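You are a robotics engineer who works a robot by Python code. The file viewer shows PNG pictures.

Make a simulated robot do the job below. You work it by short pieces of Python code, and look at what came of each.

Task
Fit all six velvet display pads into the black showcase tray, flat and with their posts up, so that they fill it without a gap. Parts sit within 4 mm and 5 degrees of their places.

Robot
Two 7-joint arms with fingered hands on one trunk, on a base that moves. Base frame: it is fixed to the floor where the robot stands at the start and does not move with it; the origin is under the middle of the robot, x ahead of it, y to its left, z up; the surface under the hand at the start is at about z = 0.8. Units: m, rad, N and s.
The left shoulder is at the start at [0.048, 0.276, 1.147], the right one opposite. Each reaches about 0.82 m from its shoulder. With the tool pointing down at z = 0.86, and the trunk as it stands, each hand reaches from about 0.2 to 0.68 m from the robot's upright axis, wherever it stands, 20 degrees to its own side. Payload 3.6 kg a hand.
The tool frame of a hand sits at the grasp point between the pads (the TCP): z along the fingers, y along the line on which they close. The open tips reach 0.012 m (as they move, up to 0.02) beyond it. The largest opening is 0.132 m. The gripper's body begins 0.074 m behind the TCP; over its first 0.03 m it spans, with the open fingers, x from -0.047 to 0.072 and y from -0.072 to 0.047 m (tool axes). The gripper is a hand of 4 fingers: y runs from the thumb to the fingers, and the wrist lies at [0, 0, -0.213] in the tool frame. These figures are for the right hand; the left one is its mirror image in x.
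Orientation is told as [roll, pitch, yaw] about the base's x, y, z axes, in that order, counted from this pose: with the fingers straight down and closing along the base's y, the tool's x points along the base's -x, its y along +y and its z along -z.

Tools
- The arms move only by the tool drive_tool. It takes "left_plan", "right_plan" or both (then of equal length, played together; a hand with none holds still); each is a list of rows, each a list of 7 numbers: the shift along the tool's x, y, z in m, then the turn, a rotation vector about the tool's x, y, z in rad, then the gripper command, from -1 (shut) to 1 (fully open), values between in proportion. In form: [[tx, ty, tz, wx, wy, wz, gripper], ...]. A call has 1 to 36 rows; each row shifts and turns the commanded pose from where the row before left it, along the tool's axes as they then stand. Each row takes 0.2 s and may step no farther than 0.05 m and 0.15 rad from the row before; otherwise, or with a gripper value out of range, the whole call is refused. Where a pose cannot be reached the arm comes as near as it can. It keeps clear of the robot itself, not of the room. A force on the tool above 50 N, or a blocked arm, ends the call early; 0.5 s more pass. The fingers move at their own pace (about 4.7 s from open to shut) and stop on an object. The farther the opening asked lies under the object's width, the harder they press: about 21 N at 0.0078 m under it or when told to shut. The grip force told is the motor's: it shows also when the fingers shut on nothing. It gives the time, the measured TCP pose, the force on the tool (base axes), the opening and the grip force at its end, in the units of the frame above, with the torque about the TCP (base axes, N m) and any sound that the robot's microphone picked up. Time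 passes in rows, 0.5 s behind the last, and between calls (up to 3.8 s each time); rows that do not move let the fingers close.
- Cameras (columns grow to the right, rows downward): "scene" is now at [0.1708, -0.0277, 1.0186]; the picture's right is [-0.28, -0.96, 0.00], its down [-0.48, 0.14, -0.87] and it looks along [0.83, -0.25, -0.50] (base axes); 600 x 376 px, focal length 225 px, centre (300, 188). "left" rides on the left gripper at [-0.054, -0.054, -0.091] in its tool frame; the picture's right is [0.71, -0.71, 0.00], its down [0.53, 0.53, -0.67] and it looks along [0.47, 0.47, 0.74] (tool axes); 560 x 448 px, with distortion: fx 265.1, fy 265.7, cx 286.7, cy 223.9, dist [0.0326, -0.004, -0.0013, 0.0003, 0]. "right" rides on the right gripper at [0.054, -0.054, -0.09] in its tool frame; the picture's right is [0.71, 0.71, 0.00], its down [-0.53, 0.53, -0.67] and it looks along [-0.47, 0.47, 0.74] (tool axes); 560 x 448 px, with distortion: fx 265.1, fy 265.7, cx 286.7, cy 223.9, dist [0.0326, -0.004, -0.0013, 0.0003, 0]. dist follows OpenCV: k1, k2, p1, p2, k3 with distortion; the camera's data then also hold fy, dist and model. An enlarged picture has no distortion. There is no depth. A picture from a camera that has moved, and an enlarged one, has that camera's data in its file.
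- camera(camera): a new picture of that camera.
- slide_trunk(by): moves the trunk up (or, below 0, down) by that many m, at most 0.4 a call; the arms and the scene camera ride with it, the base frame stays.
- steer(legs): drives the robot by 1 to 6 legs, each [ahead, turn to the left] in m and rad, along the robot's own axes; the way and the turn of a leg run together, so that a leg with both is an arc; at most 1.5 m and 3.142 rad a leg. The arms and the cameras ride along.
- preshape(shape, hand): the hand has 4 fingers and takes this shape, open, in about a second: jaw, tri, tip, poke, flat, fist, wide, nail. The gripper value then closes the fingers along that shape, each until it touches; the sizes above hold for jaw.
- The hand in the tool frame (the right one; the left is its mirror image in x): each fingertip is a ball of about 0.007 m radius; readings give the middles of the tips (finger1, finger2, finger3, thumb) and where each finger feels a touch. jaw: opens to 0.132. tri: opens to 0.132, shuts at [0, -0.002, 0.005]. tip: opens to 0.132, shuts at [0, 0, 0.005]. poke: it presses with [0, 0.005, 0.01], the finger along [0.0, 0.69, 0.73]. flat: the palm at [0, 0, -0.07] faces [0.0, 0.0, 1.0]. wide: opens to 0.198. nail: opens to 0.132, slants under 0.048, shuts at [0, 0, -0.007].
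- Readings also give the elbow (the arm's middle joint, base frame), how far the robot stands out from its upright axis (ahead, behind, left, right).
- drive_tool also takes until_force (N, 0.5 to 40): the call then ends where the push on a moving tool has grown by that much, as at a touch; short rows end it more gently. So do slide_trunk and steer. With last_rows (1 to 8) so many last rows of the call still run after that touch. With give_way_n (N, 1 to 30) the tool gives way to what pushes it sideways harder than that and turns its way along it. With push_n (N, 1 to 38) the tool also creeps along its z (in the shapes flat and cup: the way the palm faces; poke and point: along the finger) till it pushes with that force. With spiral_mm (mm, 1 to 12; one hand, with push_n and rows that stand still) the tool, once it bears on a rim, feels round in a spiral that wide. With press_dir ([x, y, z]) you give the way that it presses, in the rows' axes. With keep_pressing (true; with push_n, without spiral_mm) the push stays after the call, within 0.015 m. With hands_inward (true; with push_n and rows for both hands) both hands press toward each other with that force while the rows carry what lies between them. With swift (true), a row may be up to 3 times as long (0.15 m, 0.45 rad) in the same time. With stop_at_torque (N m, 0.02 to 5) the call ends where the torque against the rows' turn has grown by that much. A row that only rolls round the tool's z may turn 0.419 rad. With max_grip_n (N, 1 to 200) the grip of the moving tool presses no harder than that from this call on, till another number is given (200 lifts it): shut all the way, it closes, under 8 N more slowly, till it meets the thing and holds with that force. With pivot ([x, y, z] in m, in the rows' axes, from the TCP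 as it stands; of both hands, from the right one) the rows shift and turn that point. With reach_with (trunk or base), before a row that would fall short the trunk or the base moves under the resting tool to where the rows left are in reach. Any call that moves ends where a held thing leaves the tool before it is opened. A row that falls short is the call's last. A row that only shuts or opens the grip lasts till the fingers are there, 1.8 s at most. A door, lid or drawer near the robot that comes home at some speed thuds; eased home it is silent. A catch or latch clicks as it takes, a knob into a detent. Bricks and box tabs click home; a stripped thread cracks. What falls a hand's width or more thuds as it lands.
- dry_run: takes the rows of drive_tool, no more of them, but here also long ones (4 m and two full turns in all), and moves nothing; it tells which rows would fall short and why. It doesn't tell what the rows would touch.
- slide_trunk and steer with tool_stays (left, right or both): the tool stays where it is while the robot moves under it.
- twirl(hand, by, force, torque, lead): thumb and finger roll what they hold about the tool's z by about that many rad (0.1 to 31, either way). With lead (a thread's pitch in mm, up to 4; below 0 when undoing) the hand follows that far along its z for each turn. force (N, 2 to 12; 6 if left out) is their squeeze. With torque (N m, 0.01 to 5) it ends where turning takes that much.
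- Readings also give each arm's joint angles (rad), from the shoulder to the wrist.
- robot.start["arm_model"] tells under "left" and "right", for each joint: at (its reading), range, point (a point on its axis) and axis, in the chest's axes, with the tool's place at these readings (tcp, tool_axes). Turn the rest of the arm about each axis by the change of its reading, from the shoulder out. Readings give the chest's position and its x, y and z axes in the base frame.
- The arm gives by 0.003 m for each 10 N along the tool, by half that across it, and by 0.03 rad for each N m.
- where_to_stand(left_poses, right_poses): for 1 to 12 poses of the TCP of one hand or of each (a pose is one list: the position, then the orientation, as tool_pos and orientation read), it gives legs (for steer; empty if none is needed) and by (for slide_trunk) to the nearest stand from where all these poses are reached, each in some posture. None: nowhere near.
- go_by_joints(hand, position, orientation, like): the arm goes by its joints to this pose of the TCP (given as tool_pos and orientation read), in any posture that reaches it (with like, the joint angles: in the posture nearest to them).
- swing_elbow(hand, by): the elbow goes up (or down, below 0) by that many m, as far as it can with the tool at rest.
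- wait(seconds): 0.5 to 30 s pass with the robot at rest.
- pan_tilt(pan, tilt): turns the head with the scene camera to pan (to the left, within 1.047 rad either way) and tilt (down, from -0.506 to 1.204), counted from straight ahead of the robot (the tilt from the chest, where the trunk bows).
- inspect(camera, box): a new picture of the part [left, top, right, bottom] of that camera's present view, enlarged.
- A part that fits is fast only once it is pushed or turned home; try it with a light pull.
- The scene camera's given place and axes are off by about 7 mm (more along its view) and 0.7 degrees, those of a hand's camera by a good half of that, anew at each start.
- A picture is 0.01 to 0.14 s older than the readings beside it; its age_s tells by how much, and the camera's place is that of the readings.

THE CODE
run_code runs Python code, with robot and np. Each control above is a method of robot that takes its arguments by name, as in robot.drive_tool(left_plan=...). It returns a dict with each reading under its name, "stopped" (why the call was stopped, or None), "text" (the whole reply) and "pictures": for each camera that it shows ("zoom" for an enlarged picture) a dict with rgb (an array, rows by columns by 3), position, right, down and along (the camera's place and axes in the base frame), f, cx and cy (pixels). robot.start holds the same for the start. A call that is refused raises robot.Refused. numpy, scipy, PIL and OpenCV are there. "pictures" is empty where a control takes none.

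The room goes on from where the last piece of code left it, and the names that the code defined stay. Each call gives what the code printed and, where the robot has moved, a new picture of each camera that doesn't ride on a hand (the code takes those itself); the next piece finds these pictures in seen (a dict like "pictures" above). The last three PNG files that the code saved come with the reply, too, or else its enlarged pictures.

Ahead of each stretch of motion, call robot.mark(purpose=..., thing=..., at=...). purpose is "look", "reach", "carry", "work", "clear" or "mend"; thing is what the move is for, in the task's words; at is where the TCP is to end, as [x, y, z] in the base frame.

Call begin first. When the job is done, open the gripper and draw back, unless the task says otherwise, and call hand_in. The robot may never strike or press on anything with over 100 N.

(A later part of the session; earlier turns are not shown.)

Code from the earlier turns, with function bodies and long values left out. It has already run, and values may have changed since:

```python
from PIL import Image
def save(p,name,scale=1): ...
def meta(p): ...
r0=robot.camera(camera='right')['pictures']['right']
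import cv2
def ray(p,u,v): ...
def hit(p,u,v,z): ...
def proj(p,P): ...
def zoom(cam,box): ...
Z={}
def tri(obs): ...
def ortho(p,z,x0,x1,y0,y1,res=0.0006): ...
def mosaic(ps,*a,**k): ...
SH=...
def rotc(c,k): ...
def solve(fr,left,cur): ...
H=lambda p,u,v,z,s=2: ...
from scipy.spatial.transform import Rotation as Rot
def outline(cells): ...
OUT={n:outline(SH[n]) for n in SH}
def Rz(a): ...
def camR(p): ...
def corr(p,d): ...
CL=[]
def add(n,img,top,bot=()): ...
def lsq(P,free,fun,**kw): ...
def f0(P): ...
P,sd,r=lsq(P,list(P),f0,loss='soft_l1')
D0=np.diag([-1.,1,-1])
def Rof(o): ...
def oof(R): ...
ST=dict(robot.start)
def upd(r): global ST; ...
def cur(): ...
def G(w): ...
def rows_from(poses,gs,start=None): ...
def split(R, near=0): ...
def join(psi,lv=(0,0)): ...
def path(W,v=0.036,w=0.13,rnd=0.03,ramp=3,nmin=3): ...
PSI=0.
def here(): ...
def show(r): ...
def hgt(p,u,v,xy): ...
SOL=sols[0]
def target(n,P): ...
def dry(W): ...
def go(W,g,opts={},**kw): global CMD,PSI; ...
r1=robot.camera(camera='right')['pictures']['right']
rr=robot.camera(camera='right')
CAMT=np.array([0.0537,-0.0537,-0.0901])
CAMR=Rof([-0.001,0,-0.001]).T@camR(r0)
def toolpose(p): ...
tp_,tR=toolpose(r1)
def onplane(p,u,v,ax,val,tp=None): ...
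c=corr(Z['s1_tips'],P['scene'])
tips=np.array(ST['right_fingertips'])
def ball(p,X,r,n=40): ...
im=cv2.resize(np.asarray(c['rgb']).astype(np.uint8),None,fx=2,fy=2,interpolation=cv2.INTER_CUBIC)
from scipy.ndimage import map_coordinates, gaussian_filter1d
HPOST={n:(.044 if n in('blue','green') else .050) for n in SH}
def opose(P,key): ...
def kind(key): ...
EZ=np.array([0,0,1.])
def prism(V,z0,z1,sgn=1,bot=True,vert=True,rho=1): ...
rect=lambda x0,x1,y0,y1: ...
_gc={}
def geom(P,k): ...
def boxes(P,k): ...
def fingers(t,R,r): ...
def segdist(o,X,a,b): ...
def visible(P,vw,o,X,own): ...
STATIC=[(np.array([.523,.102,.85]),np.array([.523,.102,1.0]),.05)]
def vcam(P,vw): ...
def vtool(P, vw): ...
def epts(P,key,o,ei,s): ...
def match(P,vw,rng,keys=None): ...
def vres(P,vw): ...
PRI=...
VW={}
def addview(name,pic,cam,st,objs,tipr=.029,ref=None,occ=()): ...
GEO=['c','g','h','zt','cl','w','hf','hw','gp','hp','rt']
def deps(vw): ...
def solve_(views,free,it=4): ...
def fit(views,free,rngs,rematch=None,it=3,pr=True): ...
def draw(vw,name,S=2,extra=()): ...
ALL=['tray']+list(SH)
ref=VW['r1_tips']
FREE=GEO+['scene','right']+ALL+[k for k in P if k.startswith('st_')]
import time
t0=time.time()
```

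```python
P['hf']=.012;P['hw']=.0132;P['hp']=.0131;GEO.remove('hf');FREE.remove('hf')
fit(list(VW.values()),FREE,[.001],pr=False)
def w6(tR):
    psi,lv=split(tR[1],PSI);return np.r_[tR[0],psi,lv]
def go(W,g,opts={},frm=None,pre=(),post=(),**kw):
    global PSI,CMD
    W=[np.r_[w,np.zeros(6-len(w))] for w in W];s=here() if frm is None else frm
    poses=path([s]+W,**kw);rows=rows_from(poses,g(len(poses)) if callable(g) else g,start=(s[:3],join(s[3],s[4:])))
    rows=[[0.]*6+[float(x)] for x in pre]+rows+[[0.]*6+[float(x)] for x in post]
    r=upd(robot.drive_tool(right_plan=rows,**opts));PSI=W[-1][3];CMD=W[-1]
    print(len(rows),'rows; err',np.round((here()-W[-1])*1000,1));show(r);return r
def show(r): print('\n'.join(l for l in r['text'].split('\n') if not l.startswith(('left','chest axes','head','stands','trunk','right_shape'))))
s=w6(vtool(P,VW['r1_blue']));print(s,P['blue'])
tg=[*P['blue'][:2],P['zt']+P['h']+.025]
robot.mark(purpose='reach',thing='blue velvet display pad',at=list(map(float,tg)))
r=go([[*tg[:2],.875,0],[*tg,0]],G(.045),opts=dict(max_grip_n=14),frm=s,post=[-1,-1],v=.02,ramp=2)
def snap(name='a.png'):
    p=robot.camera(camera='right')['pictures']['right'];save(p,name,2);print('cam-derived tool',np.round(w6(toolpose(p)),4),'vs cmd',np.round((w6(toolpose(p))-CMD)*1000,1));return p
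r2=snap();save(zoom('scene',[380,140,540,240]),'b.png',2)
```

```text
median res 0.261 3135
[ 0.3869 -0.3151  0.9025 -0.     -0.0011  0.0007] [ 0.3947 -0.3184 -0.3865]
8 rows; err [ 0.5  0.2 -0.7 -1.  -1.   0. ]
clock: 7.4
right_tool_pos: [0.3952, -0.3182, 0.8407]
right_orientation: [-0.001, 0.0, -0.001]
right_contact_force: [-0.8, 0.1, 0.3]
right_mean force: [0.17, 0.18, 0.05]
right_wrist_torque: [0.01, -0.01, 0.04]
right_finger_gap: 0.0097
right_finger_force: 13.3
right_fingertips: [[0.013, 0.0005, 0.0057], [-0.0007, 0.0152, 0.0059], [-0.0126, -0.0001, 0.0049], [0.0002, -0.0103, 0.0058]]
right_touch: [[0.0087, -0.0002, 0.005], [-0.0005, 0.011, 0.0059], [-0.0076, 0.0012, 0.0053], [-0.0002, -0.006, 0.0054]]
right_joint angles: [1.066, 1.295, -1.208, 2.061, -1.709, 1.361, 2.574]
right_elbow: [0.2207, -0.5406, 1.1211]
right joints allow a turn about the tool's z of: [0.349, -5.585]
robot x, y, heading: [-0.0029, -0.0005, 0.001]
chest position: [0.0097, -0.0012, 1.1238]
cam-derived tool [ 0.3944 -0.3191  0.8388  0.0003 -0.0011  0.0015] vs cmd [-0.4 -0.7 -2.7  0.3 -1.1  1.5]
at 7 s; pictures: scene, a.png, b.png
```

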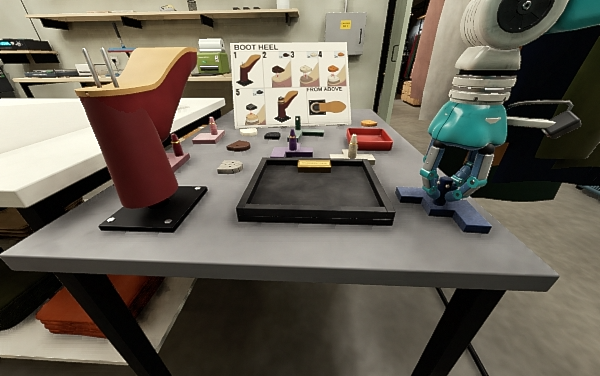

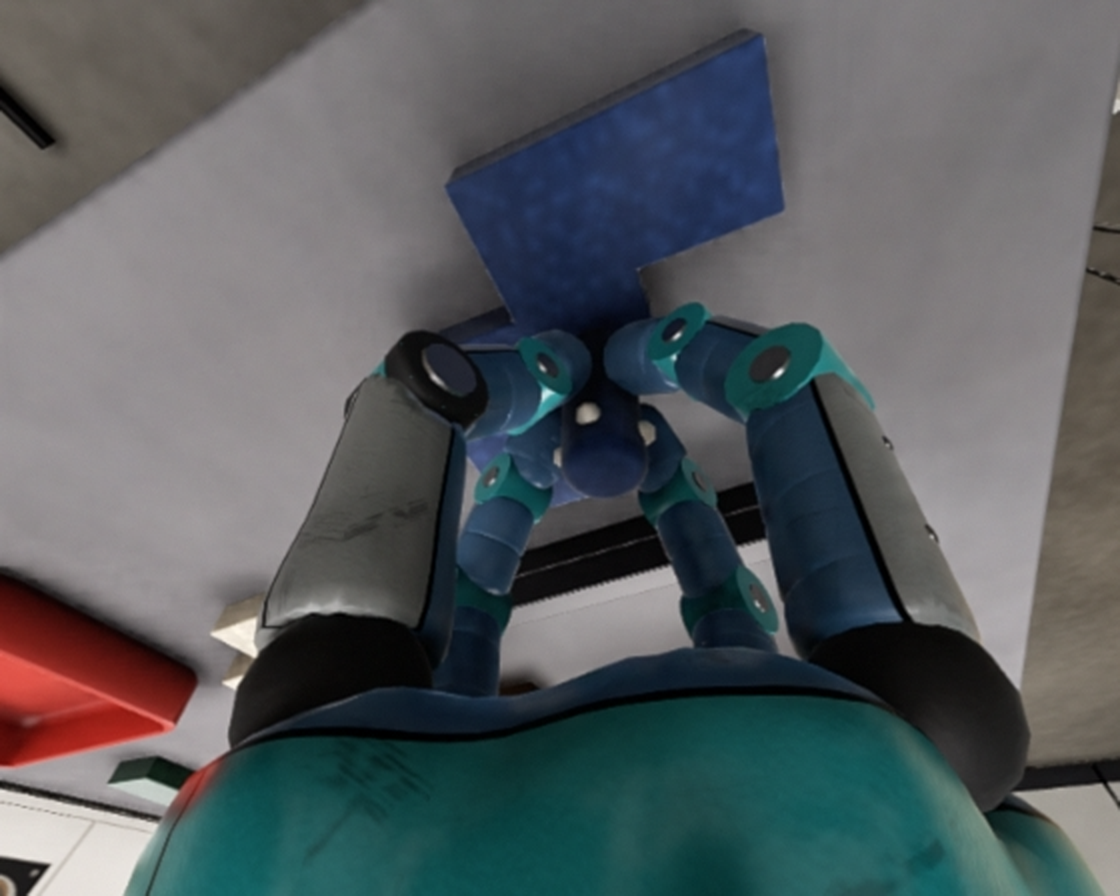

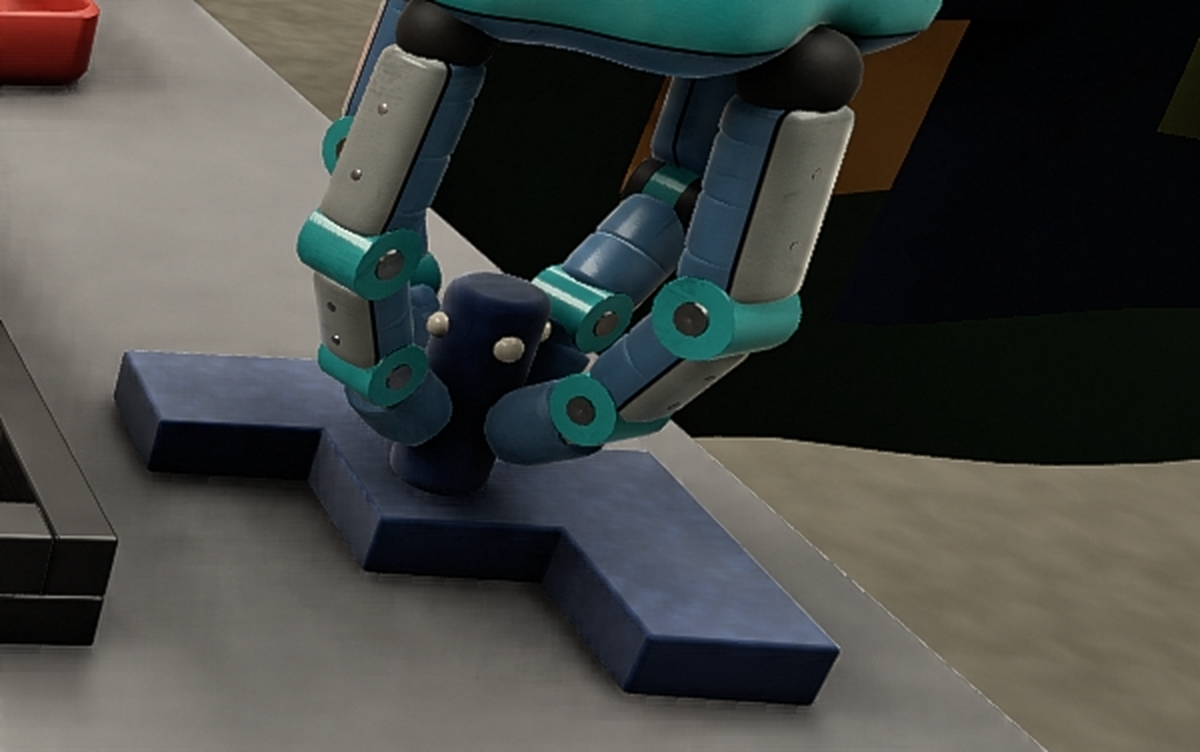

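```python
NST=[2]
def sbox(Xs,mar=6):
    p=robot.camera(camera='scene')['pictures']['scene'];uv=proj(corr(p,P['scene']),np.array(Xs));lo=uv.min(0)-mar;hi=uv.max(0)+mar
    if ((np.array(Xs)-p['position'])@p['along']).min()<.03:return None
    lo=np.maximum(lo,0);hi=np.minimum(hi,[600,376])
    if (hi-lo).min()<10:return None
    c=(lo+hi)/2;w=max(hi[0]-lo[0],(hi[1]-lo[1])*600/376,100);h=w*376/600
    x0=np.clip(c[0]-w/2,0,600-w);y0=np.clip(c[1]-h/2,0,376-h);return [x0,y0,x0+w,y0+h]
def corners(key):
    t,R=opose(P,key);E=geom(P,kind(key));return t+E[:,:3]@R.T
def station(objs,tipr,sobjs=None,hb=((0,0,300,240),(260,0,560,240),(0,150,300,390),(260,150,560,390),(200,150,400,330)),occ=()):
    NST[0]+=1;n=NST[0];L=[]
    for i,b in enumerate(hb):L.append(addview(f'r{n}_{i}',zoom('right',b),'right',f'st_r{n}',objs,tipr,occ=occ))
    sts=[f'st_r{n}']
    for i,so in enumerate(sobjs or []):
        b=sbox(np.concatenate([corners(k) for k in so]))
        if b is not None:
            L.append(addview(f's{n}_{i}',zoom('scene',b),'scene',f'st_s{n}',objs,tipr,ref=L[0],occ=occ));sts=[f'st_r{n}',f'st_s{n}']
    return L,sts
def whole(L):
    v=dict(L[0]);v['pic']=robot.camera(camera='right')['pictures']['right'];v.pop('M',None);v.pop('img',None);return v
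def p6(t,R):
    psi,lv=split(R@D0);return np.r_[t[:2],psi,t[2],lv]
def inhand(vw,key):
    t,R=vtool(P,vw);a,B=opose(P,key);return R.T@(a-t),R.T@B
def tool_for(ih,t,R):
    Rt=R@ih[1].T;return t-Rt@ih[0],Rt
P['blue_h0']=np.r_[P['blue']+[0,.002,0],P['zt'],0,0]
L,sts=station(['blue_h0','tray'],.013,[['blue_h0'],['tray']])
fit(L,['blue_h0']+sts,[.004,.002,.001])
ih=inhand(L[0],'blue_h0');print(ih[0],p6(ih[0],D0@ih[1]))
draw(whole(L),'a.png');draw(L[-2],'b.png')
```

```text
blue_h0 [ 395.01 -315.31 -394.93  803.04   13.1     4.59] +- [0.2  0.19 2.   0.13 3.25 1.97]
st_r3 [ 1.19  1.26  2.79  0.77 -0.91 -0.27] +- [0.24 0.27 0.18 1.11 1.13 1.14]
st_s3 [ 0.08 -0.44 -0.21  0.63 -0.6   0.18] +- [0.14 0.26 0.17 0.54 0.42 0.55]
median res 0.222 746
[0.0006 0.0025 0.0386] [ 0.0006  0.0025 -0.3949  0.0386  0.0135  0.004 ]
at 7 s; pictures: a.png, b.png
```

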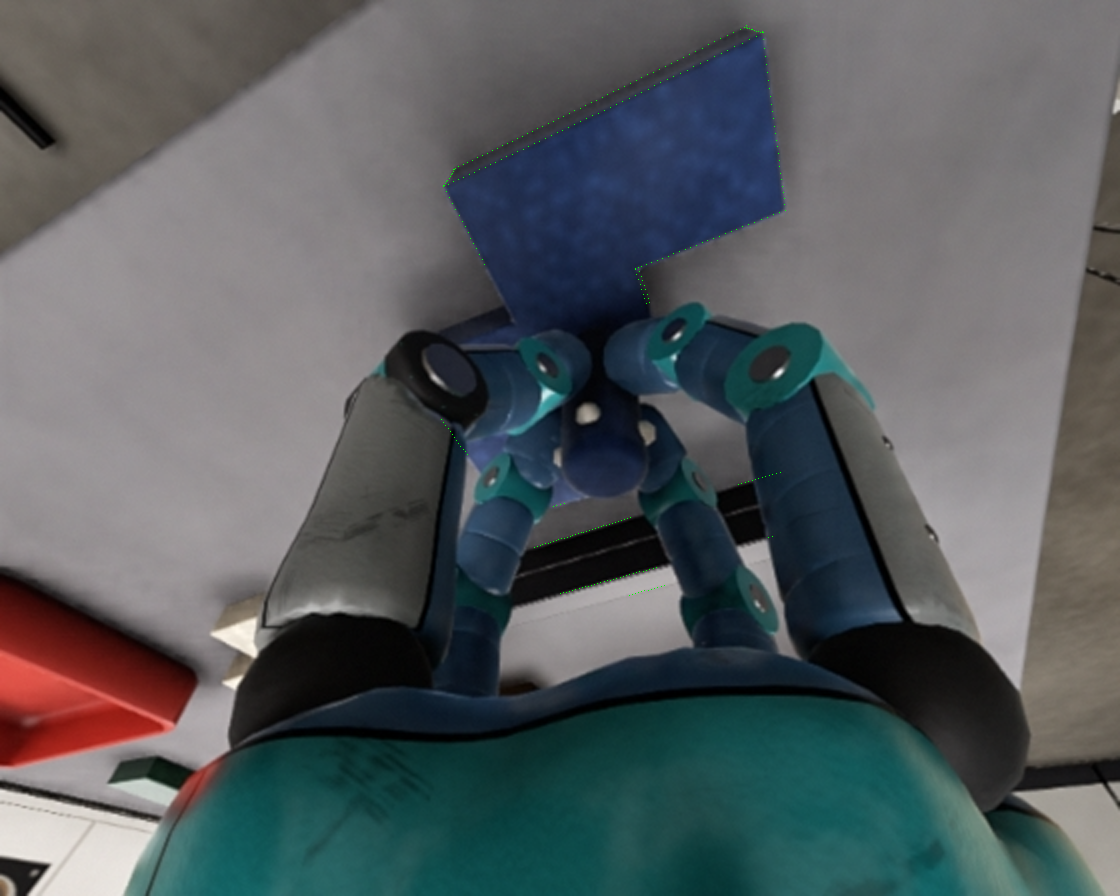

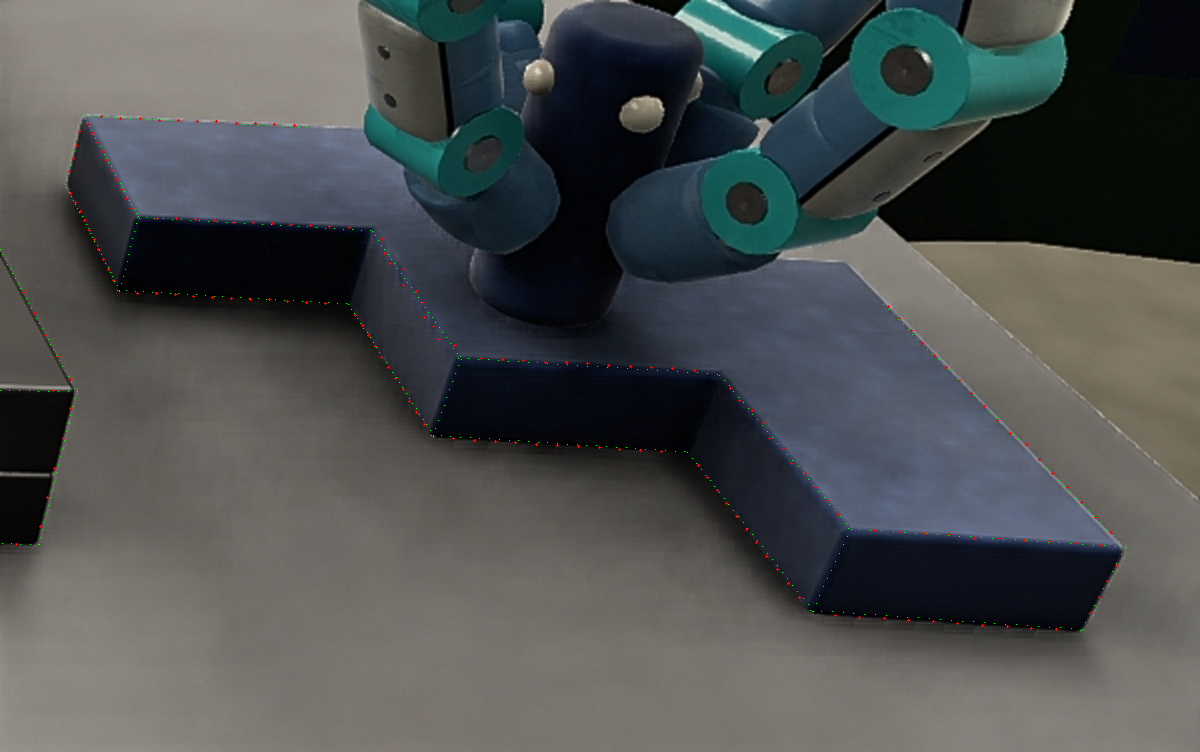

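```python
for k in PRI:
    if k.startswith('st_r'):PRI[k]=(np.zeros(6),np.array([.0011]*3+[.0012]*3))
_addview=addview
def addview(name,pic,cam,st,*a,**k):
    if st not in P and cam=='right':P[st]=np.zeros(6);PRI[st]=(np.zeros(6),np.array([.0011]*3+[.0012]*3))
    return _addview(name,pic,cam,st,*a,**k)
def nominal(n):
    k,o=SOL[n];return np.array([(o[0]-2)*P['c'],(o[1]-2.5)*P['c'],k*np.pi/2])
def place_pose(n,ih,dz,near,off=(0,0,0)):
    a=nominal(n)+off;t,R=opose(P,'tray');tt,Rt=tool_for(ih,t+R@np.r_[a[:2],P['hf']+dz],R@Rz(a[2]));psi,lv=split(Rt,near);return np.r_[tt,psi,lv]
s=w6(vtool(P,L[0]));hv=place_pose('blue',ih,P['hw']+.005,1.6);hv[4:]=0;print(s,hv)
robot.mark(purpose='carry',thing='blue velvet display pad',at=list(map(float,place_pose('blue',ih,0,1.6)[:3])))
r=go([s+[0,0,.055,0,0,0],np.r_[hv[:2],.897,hv[3:]],hv],-1,frm=s,rnd=[.022,.018])
def held(key,n,objs,ih,tipr=.013,sob=None):
    t,R=cur();P[key]=p6(t+R@ih[0],R@ih[1])
    L,sts=station([key]+objs,tipr,sob if sob is not None else [[key],['tray']])
    t,R=toolpose(L[0]['pic']);P[key]=p6(t+R@ih[0],R@ih[1]);return L,sts
L,sts=held('blue_h1','blue',['tray','beige','purple'],ih)
fit(L,['blue_h1']+sts,[.004,.002,.001])
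ih=inhand(L[0],'blue_h1');print(p6(ih[0],D0@ih[1]))
s=w6(vtool(P,L[0]));print('tool',s,'need',np.round((place_pose('blue',ih,0,PSI)-s)*1000,1))
draw(whole(L),'a.png');draw(L[-2],'b.png')
```

```text
[ 0.3956 -0.3178  0.8416 -0.     -0.0004  0.0005] [ 0.5274 -0.211   0.8718  1.6274  0.      0.    ]
18 rows; err [ 1.  -1.7  0.7  1.6  5.1 -1.7]
clock: 11.5
right_tool_pos: [0.5284, -0.2127, 0.8725]
right_orientation: [-0.002, -0.005, 1.629]
right_contact_force: [-0.2, -0.1, -1.4]
right_wrist_torque: [-0.05, 0.02, 0.01]
right_finger_gap: 0.0091
right_finger_force: 13.6
right_fingertips: [[0.013, 0.0005, 0.0057], [-0.0007, 0.0152, 0.0059], [-0.0126, -0.0001, 0.0049], [0.0002, -0.0103, 0.0058]]
right_touch: [[0.0093, 0.0011, 0.0059], [0.0, 0.0111, 0.0059], [-0.0076, 0.0009, 0.0052], [-0.0007, -0.0062, 0.0059]]
right_joint angles: [1.318, 0.817, -1.216, 1.463, -1.656, 1.504, 0.841]
right_elbow: [0.3278, -0.4199, 1.1076]
right joints allow a turn about the tool's z of: [2.094, -3.84]
robot x, y, heading: [-0.0029, -0.0005, 0.001]
chest position: [0.0099, -0.0012, 1.1238]
blue_h1 [ 524.84 -213.45 1228.35  834.04   14.89    5.61] +- [0.1  0.07 1.28 0.07 1.46 2.22]
st_r4 [-3.   -0.56  1.54  0.85  0.49 -2.38] +- [0.15 0.17 0.16 0.94 0.59 0.73]
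st_s4 [ 0.32 -0.23 -0.25  0.16 -0.32  0.07] +- [0.12 0.19 0.13 0.45 0.27 0.36]
median res 0.231 1171
[ 0.0003  0.0025 -0.3984  0.0389  0.0067 -0.0067]
tool [ 0.5273 -0.2134  0.8729  1.6267  0.0085 -0.0014] need [  0.4   2.4 -19.1   4.2 -14.9  -5.6]
at 11 s; pictures: scene, a.png, b.png
```

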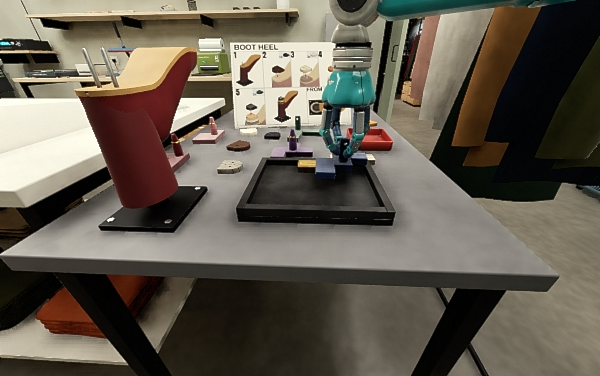

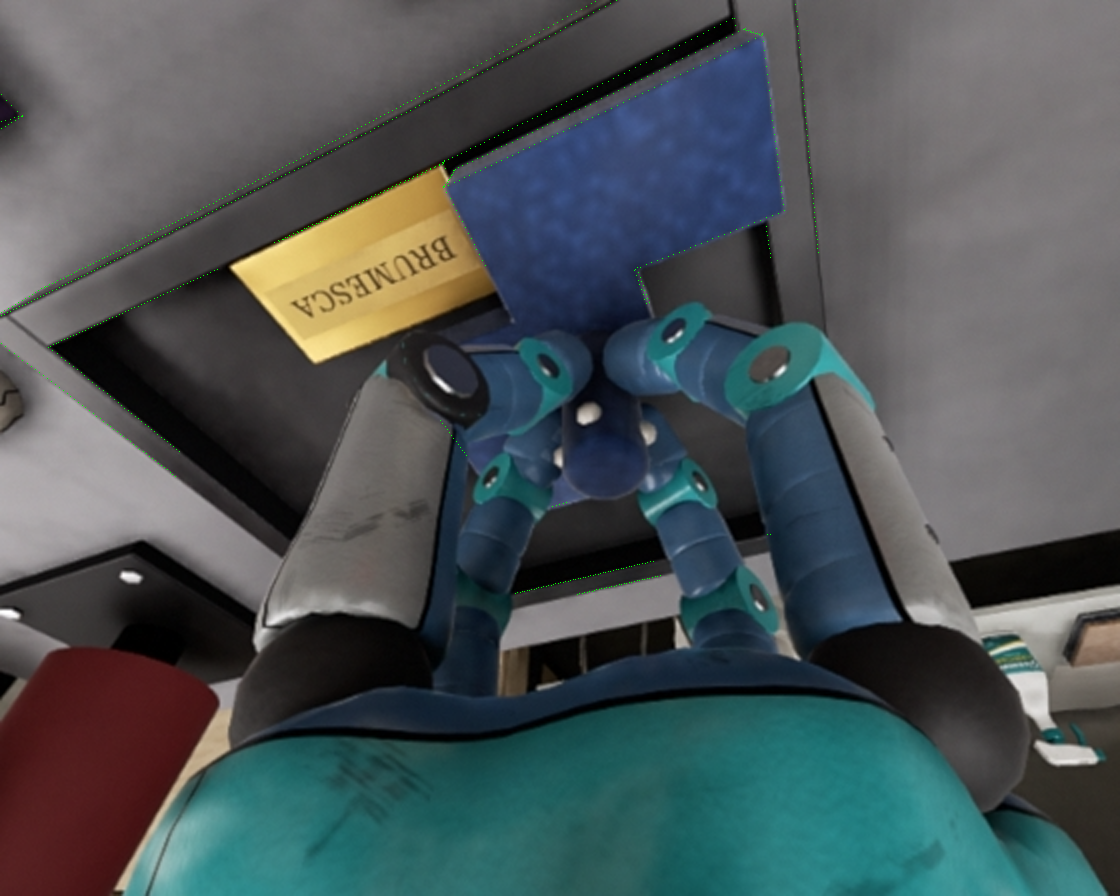

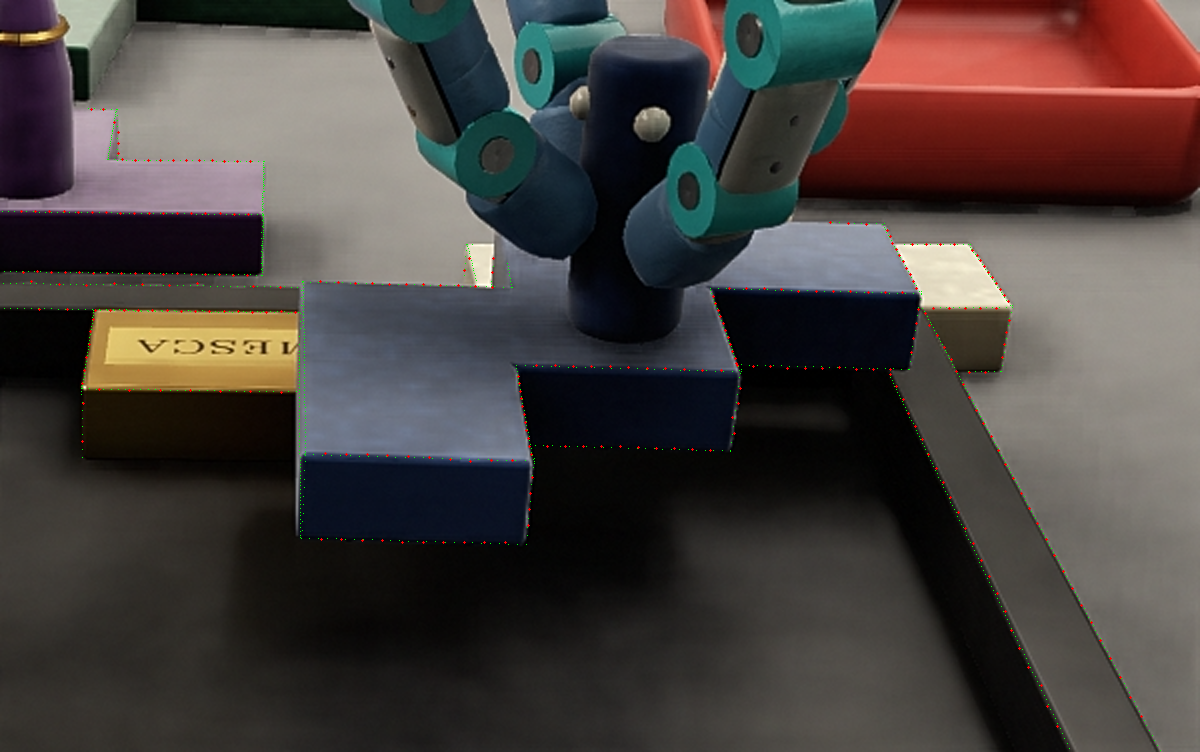

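```python
P['blue_h2']=P['blue_h1'].copy();print(meta(L[0]['pic']))
L,sts=station(['blue_h2','tray','beige','purple'],.013,[['blue_h2'],['tray']]);print(meta(L[0]['pic']))
fit(L,['blue_h2']+sts,[.004,.002,.001])
def glob(pr=('c','g','h','zt','cl','w','hw','gp','hp','scene','right','tray')):
    free=[k for k in P if k not in('hf','rho')]
    sd=fit(list(VW.values()),free,[.001],it=3,pr=False)
    for k in pr:print(k,np.round(np.array(P[k])*1000,2),'+-',np.round(sd[k]*1000,2))
t0=time.time();glob();print(time.time()-t0)
for k in P:
    if k.startswith(('st_','blue')):print(k,np.round(P[k]*1000,2))
ih=inhand(L[0],'blue_h2');print(p6(ih[0],D0@ih[1]))
s=w6(vtool(P,L[0]));print('tool',s,'need',np.round((place_pose('blue',ih,0,PSI)-s)*1000,1))
draw(L[1],'a.png');draw(L[0],'b.png')
print(robot.dry_run(right_plan=[[0,0,0,0,0,0,-1]])['text'])
```

```text
{'position': array([ 0.5868, -0.2642,  0.9611]), 'right': array([-0.6647, -0.7471, -0.0058]), 'down': array([-0.5566,  0.4901,  0.6708]), 'along': array([-0.4983,  0.4491, -0.7416]), 'f': 504.0, 'cx': 531.7, 'cy': 414.7, 'age_s': 0.018}
{'position': array([ 0.5868, -0.2642,  0.9611]), 'right': array([-0.6647, -0.7471, -0.0058]), 'down': array([-0.5566,  0.4901,  0.6708]), 'along': array([-0.4983,  0.4491, -0.7416]), 'f': 504.0, 'cx': 531.7, 'cy': 414.7, 'age_s': 0.018}
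blue_h2 [ 525.02 -213.53 1228.16  833.96   14.97    4.97] +- [0.1  0.07 1.28 0.07 1.46 2.22]
st_r5 [-2.75 -0.69  1.49  1.29  0.96 -1.35] +- [0.14 0.17 0.16 0.93 0.58 0.71]
st_s5 [ 0.32 -0.26 -0.26  0.12 -0.33  0.18] +- [0.12 0.19 0.13 0.45 0.28 0.36]
median res 0.222 1161
median res 0.237 6209
c 33.89 +- [0.13]
g 0.68 +- [0.02]
h 13.64 +- [0.06]
zt 800.58 +- [0.71]
cl 0.61 +- [0.06]
w 11.93 +- [0.05]
hw 13.5 +- [0.11]
gp 0.39 +- [0.05]
hp 13.43 +- [0.11]
scene [-1.1   2.74  5.41  3.93 -6.95  6.45] +- [1.23 0.75 1.45 0.61 2.66 1.6 ]
right [-4.44  5.82 -1.89  4.54 -0.01  0.87] +- [0.31 0.27 0.65 0.83 2.1  2.29]
tray [ 512.26 -151.94 -339.51] +- [0.63 0.67 3.  ]
3.1100306510925293
blue [ 394.97 -318.95 -388.56]
st_s0 [-0.06 -0.01  0.01  0.36 -0.07 -0.23]
st_r0 [1.52 0.12 0.28 0.64 0.11 0.26]
st_r1 [-1.11 -0.48 -0.77 -1.24  0.52  2.14]
st_s1 [-0.27  0.31  0.16 -0.53  0.29  0.22]
blue_h0 [ 395.35 -315.88 -397.57  800.65   13.83    5.47]
st_r3 [ 1.46  0.55  1.09 -0.23 -0.09 -0.33]
st_s3 [-0.   -0.2  -0.09  0.32 -0.31  0.04]
blue_h1 [ 526.52 -212.95 1227.06  832.06   14.94    6.62]
st_r4 [-1.1  -0.09 -0.15  0.11  0.23 -1.56]
st_s4 [ 0.18 -0.02 -0.09  0.03 -0.01 -0.02]
blue_h2 [ 526.69 -213.04 1227.07  831.99   14.87    6.12]
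st_r5 [-0.85 -0.17 -0.17  0.36  0.67 -0.54]
st_s5 [ 0.19 -0.05 -0.11 -0.   -0.04  0.06]
[ 0.0001  0.0027 -0.4015  0.0392  0.0069 -0.0072]
tool [ 0.5294 -0.2131  0.8712  1.6285  0.0081 -0.0012] need [  0.3   2.5 -19.4   4.3 -14.8  -6.1]
every row is in reach
right fingertips at the last pose, as now bent (base frame): [[0.527, -0.224, 0.866], [0.512, -0.212, 0.865], [0.526, -0.199, 0.866], [0.537, -0.211, 0.865]]
at 11 s; pictures: scene, a.png, b.png
```

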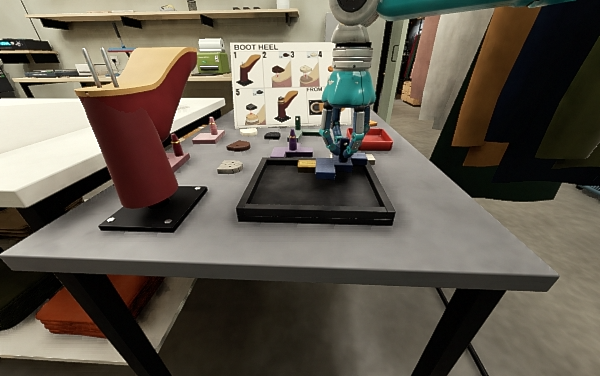

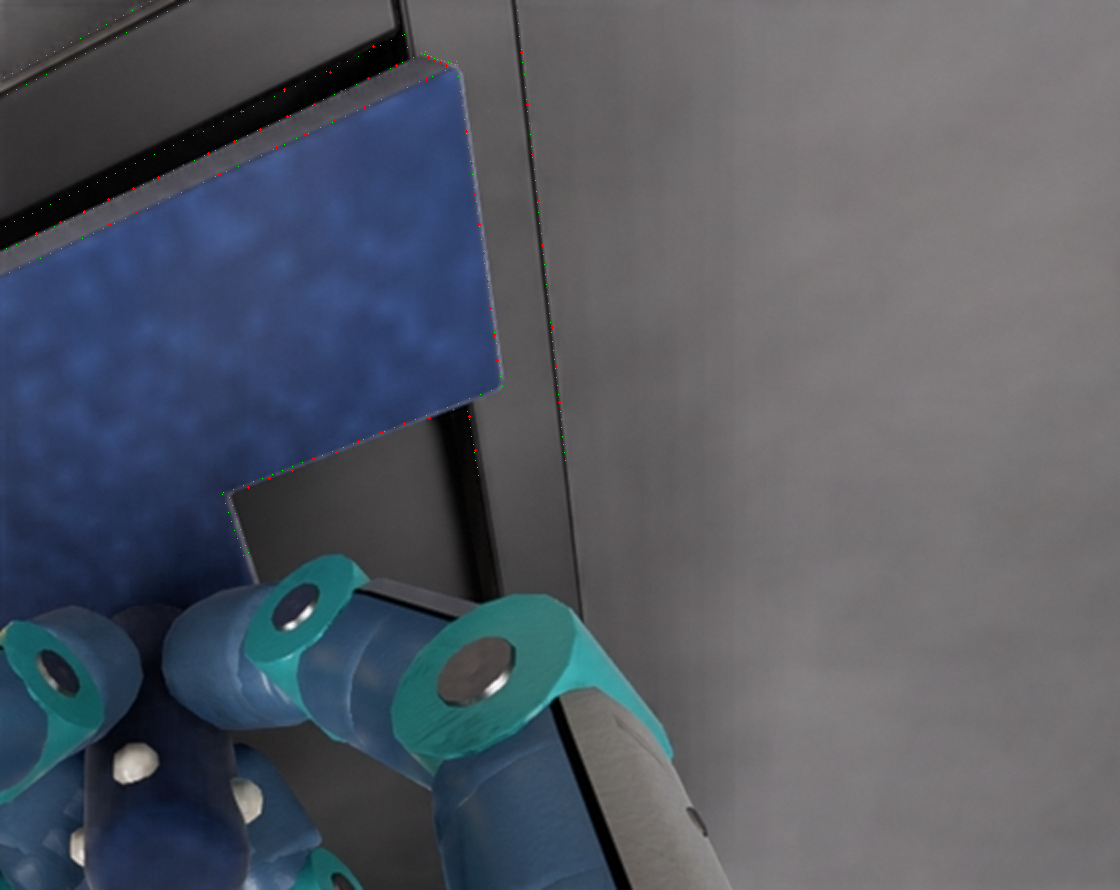

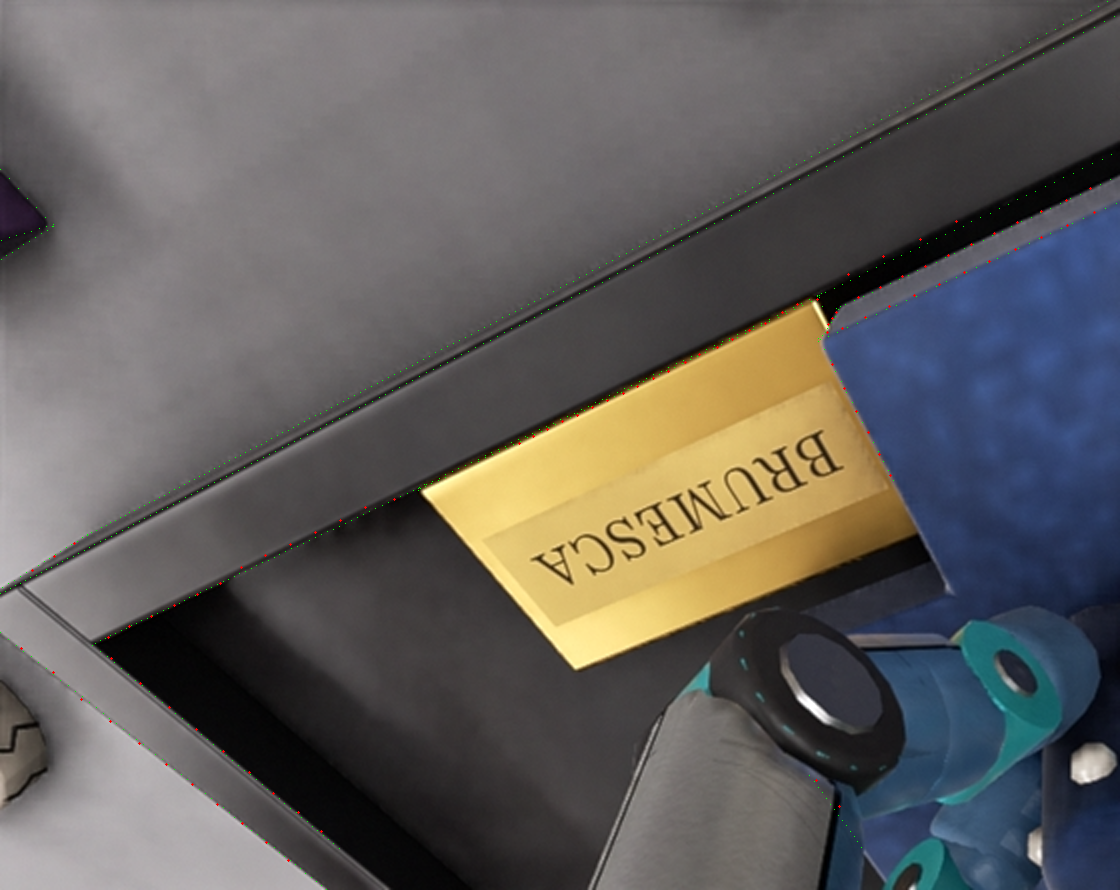

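```python
def rel(key):
    t,R=opose(P,'tray');a,B=opose(P,key);q=p6(R.T@(a-t),R.T@B);q[:3]-=nominal(kind(key));q[2]=(q[2]+np.pi)%(2*np.pi)-np.pi;q[3]-=P['hf'];return np.round(q*1000,1)
HC=[2]
def check(n,objs,rng=[.004,.002,.001],tipr=.013):
    global L,ih,s,sts
    HC[0]+=1;key=f'{n}_h{HC[0]}';L,sts=held(key,n,objs,ih,tipr);fit(L,[key]+sts,rng)
    ih=inhand(L[0],key);s=w6(vtool(P,L[0]));print('in hand',p6(ih[0],D0@ih[1]),'\ntool',s,'vs cmd',np.round((s-CMD)*1000,1),'\nrel to place (u,v,yaw,z,rx,ry)',rel(key));return key
hv=place_pose('blue',ih,P['hw']+.0015,PSI)
r=go([hv],-1,frm=s,nmin=2,ramp=1)
check('blue',['tray','beige','purple']);draw(L[-2],'b.png')
```

```text
2 rows; err [-2.4  1.   0.6 -4.8 -3.   3.8]
clock: 12.4
right_tool_pos: [0.5273, -0.2097, 0.8674]
right_orientation: [-0.003, 0.01, 1.628]
right_contact_force: [-0.4, 0.4, -0.8]
right_wrist_torque: [0.0, -0.02, 0.01]
right_finger_gap: 0.0091
right_finger_force: 14.2
right_fingertips: [[0.013, 0.0005, 0.0057], [-0.0007, 0.0152, 0.0059], [-0.0126, -0.0001, 0.0049], [0.0002, -0.0103, 0.0058]]
right_touch: [[0.0088, 0.0009, 0.0047], [-0.0003, 0.0108, 0.0069], [-0.008, 0.0011, 0.005], [0.0, -0.006, 0.0059]]
right_joint angles: [1.319, 0.805, -1.227, 1.464, -1.672, 1.504, 0.857]
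right_elbow: [0.3279, -0.4165, 1.1071]
right joints allow a turn about the tool's z of: [2.094, -3.84]
robot x, y, heading: [-0.0029, -0.0005, 0.001]
chest position: [0.0099, -0.0011, 1.1238]
blue_h3 [ 525.29 -210.71 1226.73  827.78    3.06   -4.53] +- [0.09 0.07 1.27 0.07 1.5  2.31]
st_r6 [-1.02  0.85 -0.54  0.14 -0.81 -1.49] +- [0.14 0.17 0.15 0.94 0.7  0.67]
st_s6 [ 0.21 -0.08 -0.04  0.18  0.04 -0.11] +- [0.12 0.19 0.13 0.43 0.27 0.34]
median res 0.229 1153
in hand [ 0.0002  0.0027 -0.3985  0.039  -0.0001 -0.0143] 
tool [ 0.5278 -0.21    0.8668  1.6252 -0.0113 -0.0052] vs cmd [-1.9  0.7  0.  -7.6 -4.5  2.2] 
rel to place (u,v,yaw,z,rx,ry) [-2.  -0.2 -4.6 15.2  4.4 -3.3]
at 12 s; pictures: scene, b.png
```

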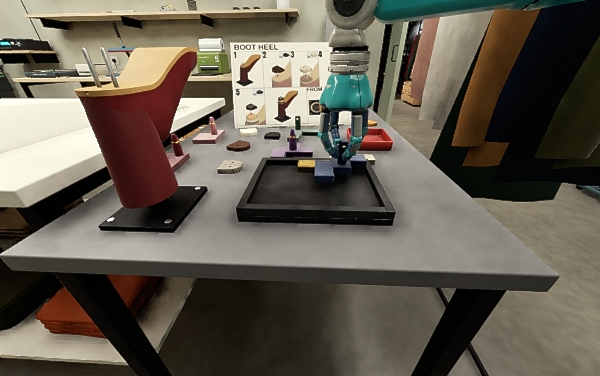

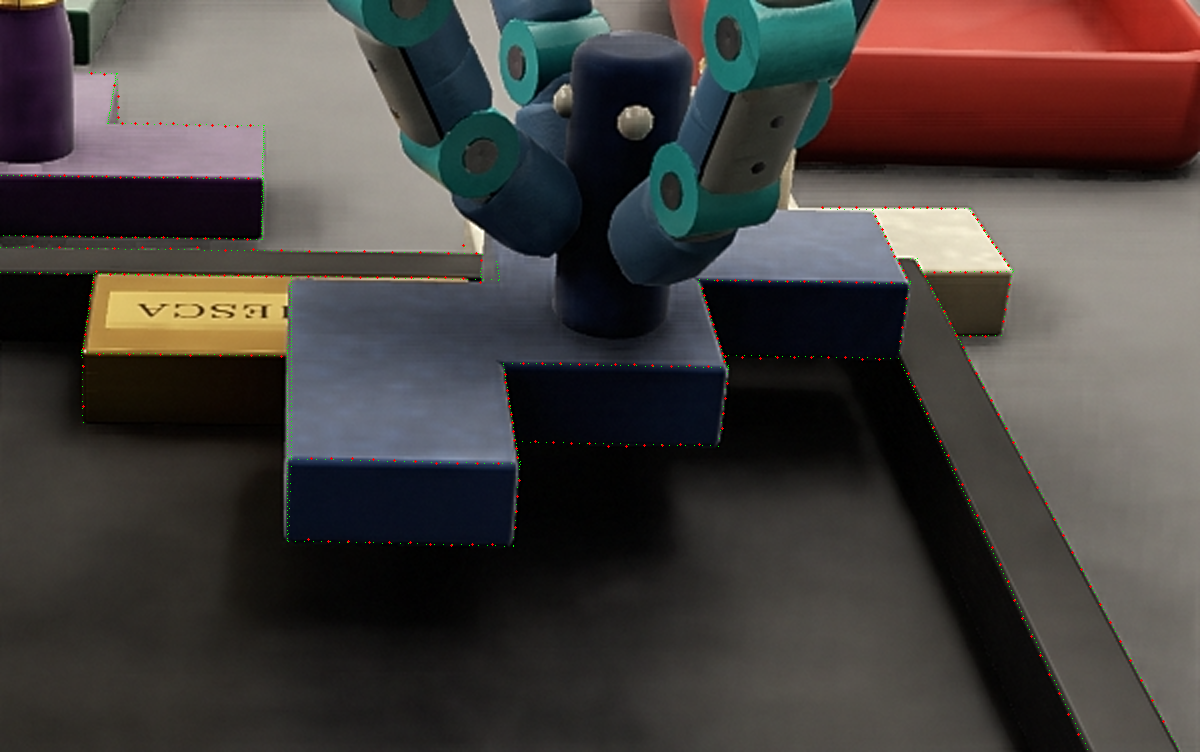

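```python
hv=place_pose('blue',ih,-.0008,PSI)
r=go([hv],-1,frm=s,v=.004,ramp=1,opts=dict(until_force=5))
check('blue',['tray','beige','purple']);draw(L[-2],'b.png');draw(whole(L),'a.png')
```

```text
6 rows; err [-1.7  0.4  0.5  5.2  4.4 -0.9]
clock: 14.1
right_tool_pos: [0.5283, -0.2099, 0.8513]
right_orientation: [-0.001, 0.01, 1.635]
right_contact_force: [-1.0, -1.3, 0.9]
right_wrist_torque: [0.03, 0.0, 0.06]
right_finger_gap: 0.0092
right_finger_force: 13.9
right_fingertips: [[0.013, 0.0005, 0.0057], [0.0001, 0.0152, 0.0051], [-0.0126, -0.0001, 0.0049], [0.0002, -0.0103, 0.0058]]
right_touch: [[0.009, 0.0013, 0.0051], [0.0, 0.0112, 0.0064], [-0.0083, 0.0011, 0.0043], [-0.0008, -0.0065, 0.0054]]
right_joint angles: [1.3, 0.785, -1.239, 1.442, -1.689, 1.482, 0.841]
right_elbow: [0.3254, -0.4118, 1.0952]
right joints allow a turn about the tool's z of: [2.094, -3.84]
robot x, y, heading: [-0.0029, -0.0005, 0.001]
chest position: [0.0097, -0.0012, 1.1239]
blue_h4 [ 528.   -210.48 1228.92  812.37    4.9   -12.85] +- [0.1  0.07 1.39 0.07 1.69 2.55]
st_r7 [-1.02 -0.25 -0.98  0.08 -0.13 -0.04] +- [0.16 0.17 0.16 1.   1.1  0.68]
st_s7 [ 0.08 -0.15 -0.01  0.26 -0.    0.16] +- [0.12 0.19 0.13 0.41 0.27 0.35]
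median res 0.209 1043
in hand [ 0.0006  0.002  -0.4064  0.0391 -0.0092 -0.0145] 
tool [ 0.5297 -0.2093  0.8515  1.6353 -0.0101 -0.0046] vs cmd [-0.2  0.9  0.7  5.5  4.2 -3.8] 
rel to place (u,v,yaw,z,rx,ry) [  0.4   0.9  -2.4  -0.2   8.9 -10.5]
at 14 s; pictures: scene, b.png, a.png
```

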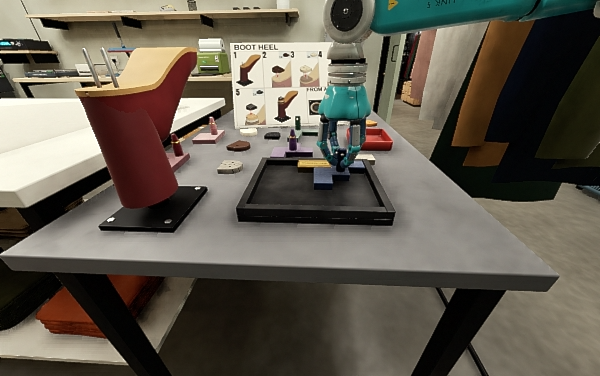

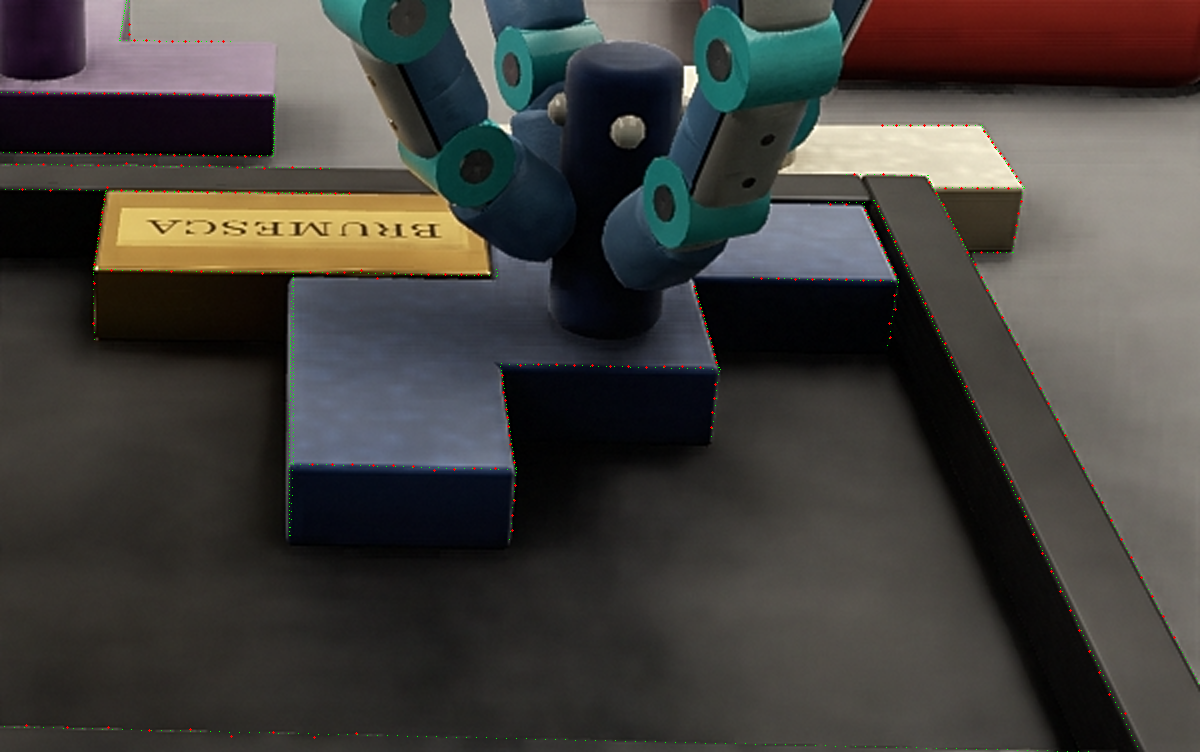

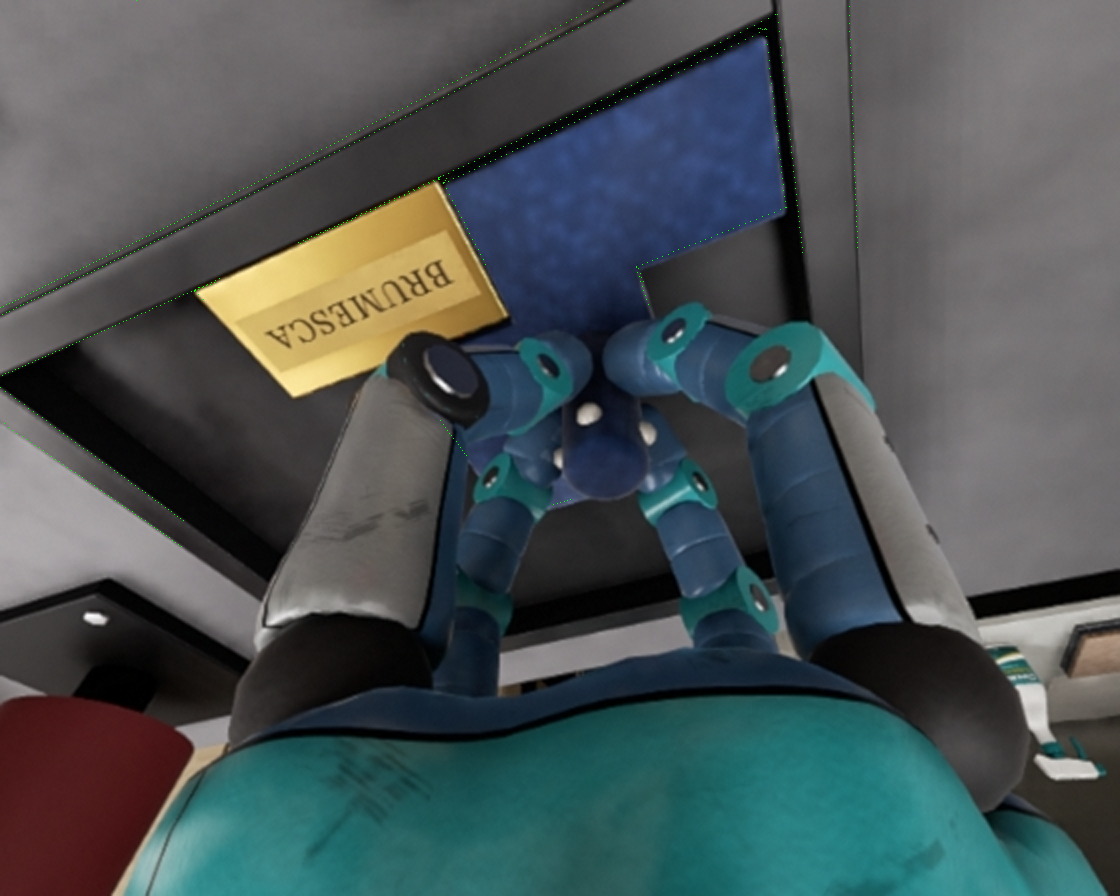

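```python
def release(n,d=None):
    global s
    robot.mark(purpose='clear',thing=f'{n} velvet display pad',at=[float(s[0]),float(s[1]),.905])
    rows=[]
    if d is not None:
        d=Rz(P['tray'][2])@np.array(d);R=join(s[3],s[4:]);rows=[[*map(float,R.T@d),0,0,0,-1]];s=s+np.r_[d,0,0,0]
    r=upd(robot.drive_tool(right_plan=rows+[[0,0,0,0,0,0,G(.045)]]));print('released: gap',r['right_finger_gap'],r['right_contact_force'],r['stopped'],r['clock']);return r
print(dry([[*P['beige'][:2],.905,1.26],[*P['beige'][:2],.835,1.26]])['text'])
r=release('blue',[0,-.0009,-.0002])
assert r['right_finger_gap']>.035
ZG=lambda n:P['zt']+P['h']+(.025 if n in('blue','green') else .022)
robot.mark(purpose='reach',thing='beige velvet display pad',at=[*map(float,P['beige'][:2]),ZG('beige')])
r=go([np.r_[s[:2],.915,s[3:]],[*P['beige'][:2],.915,1.26],[*P['beige'][:2],.89,1.26]],G(.045),frm=s,rnd=[.022,.02])
P['blue_in']=nominal('blue')
def look(objs,free,sobjs,tipr=.029,rng=[.005,.0025,.001]):
    global L,sts,s
    L,sts=station(objs,tipr,sobjs);fit(L,free+sts,rng);s=w6(vtool(P,L[0]));print('tool',s,'vs cmd',np.round((s-CMD)*1000,1))
    for k in objs:
        if '_in' in k:print(k,rel(k))
look(['tray','beige','purple','blue_in'],['blue_in'],[['beige','blue_in'],['tray']])
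glob();print(P['beige'],rel('blue_in'));s=w6(vtool(P,L[0]));print(s)
draw(whole(L),'a.png');draw(L[-2],'b.png')
```

```text
every row is in reach
right fingertips at the last pose, as now bent (base frame): [[0.607, -0.292, 0.83], [0.597, -0.275, 0.83], [0.615, -0.268, 0.83], [0.621, -0.282, 0.829]]
released: gap 0.0448 [0.7, 0.2, -0.2] None 15.6
9 rows; err [ 1.8  0.2 -0.9  1.  -6.7  2.1]
clock: 17.7
right_tool_pos: [0.6123, -0.2798, 0.8891]
right_orientation: [0.0, 0.007, 1.261]
right_contact_force: [0.7, 0.1, -0.7]
right_wrist_torque: [0.03, 0.02, 0.01]
right_finger_gap: 0.0454
right_finger_force: 0.1
right_fingertips: [[0.0289, 0.0002, 0.0065], [0.0002, 0.029, 0.0048], [-0.0291, -0.0002, 0.0054], [0.0, -0.0284, 0.0056]]
right_joint angles: [1.395, 0.712, -1.208, 0.925, -1.632, 1.534, 0.792]
right_elbow: [0.3418, -0.3862, 1.1166]
right joints allow a turn about the tool's z of: [2.094, -3.665]
robot x, y, heading: [-0.0029, -0.0005, 0.001]
chest position: [0.0099, -0.0009, 1.1238]
blue_in [  33.38  -50.15 1565.97] +- [0.06 0.05 1.04]
st_r8 [-2.29 -0.27 -1.04  0.59 -3.53 -0.3 ] +- [0.17 0.14 0.16 0.86 0.7  0.48]
st_s8 [ 0.06 -0.19 -0.01  0.31  0.01  0.05] +- [0.12 0.18 0.13 0.36 0.27 0.34]
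median res 0.237 1598
tool [ 0.611  -0.2793  0.8879  1.2599 -0.0056 -0.0014] vs cmd [ 0.6  0.6 -2.1 -0.1 -5.6 -1.4]
blue_in [-0.5  0.7 -4.8  0.   0.   0. ]
median res 0.228 10013
c 33.91 +- [0.09]
g 0.63 +- [0.02]
h 13.64 +- [0.05]
zt 800.8 +- [0.58]
cl 0.62 +- [0.05]
w 11.95 +- [0.04]
hw 13.56 +- [0.07]
gp 0.44 +- [0.04]
hp 13.45 +- [0.08]
scene [-1.18  2.26  5.3   3.86 -7.32  6.33] +- [1.13 0.63 1.16 0.47 2.41 1.44]
right [-4.3   5.97 -2.01  5.22 -1.2   0.34] +- [0.29 0.26 0.54 0.69 1.89 2.09]
tray [ 512.8  -151.88 -339.09] +- [0.48 0.5  2.74]
[ 0.6113 -0.2801 -0.3108] [-0.5  0.7 -4.6  0.   0.   0. ]
[ 0.6118 -0.2795  0.8883  1.2604 -0.0056 -0.0005]
at 18 s; pictures: scene, a.png, b.png
```

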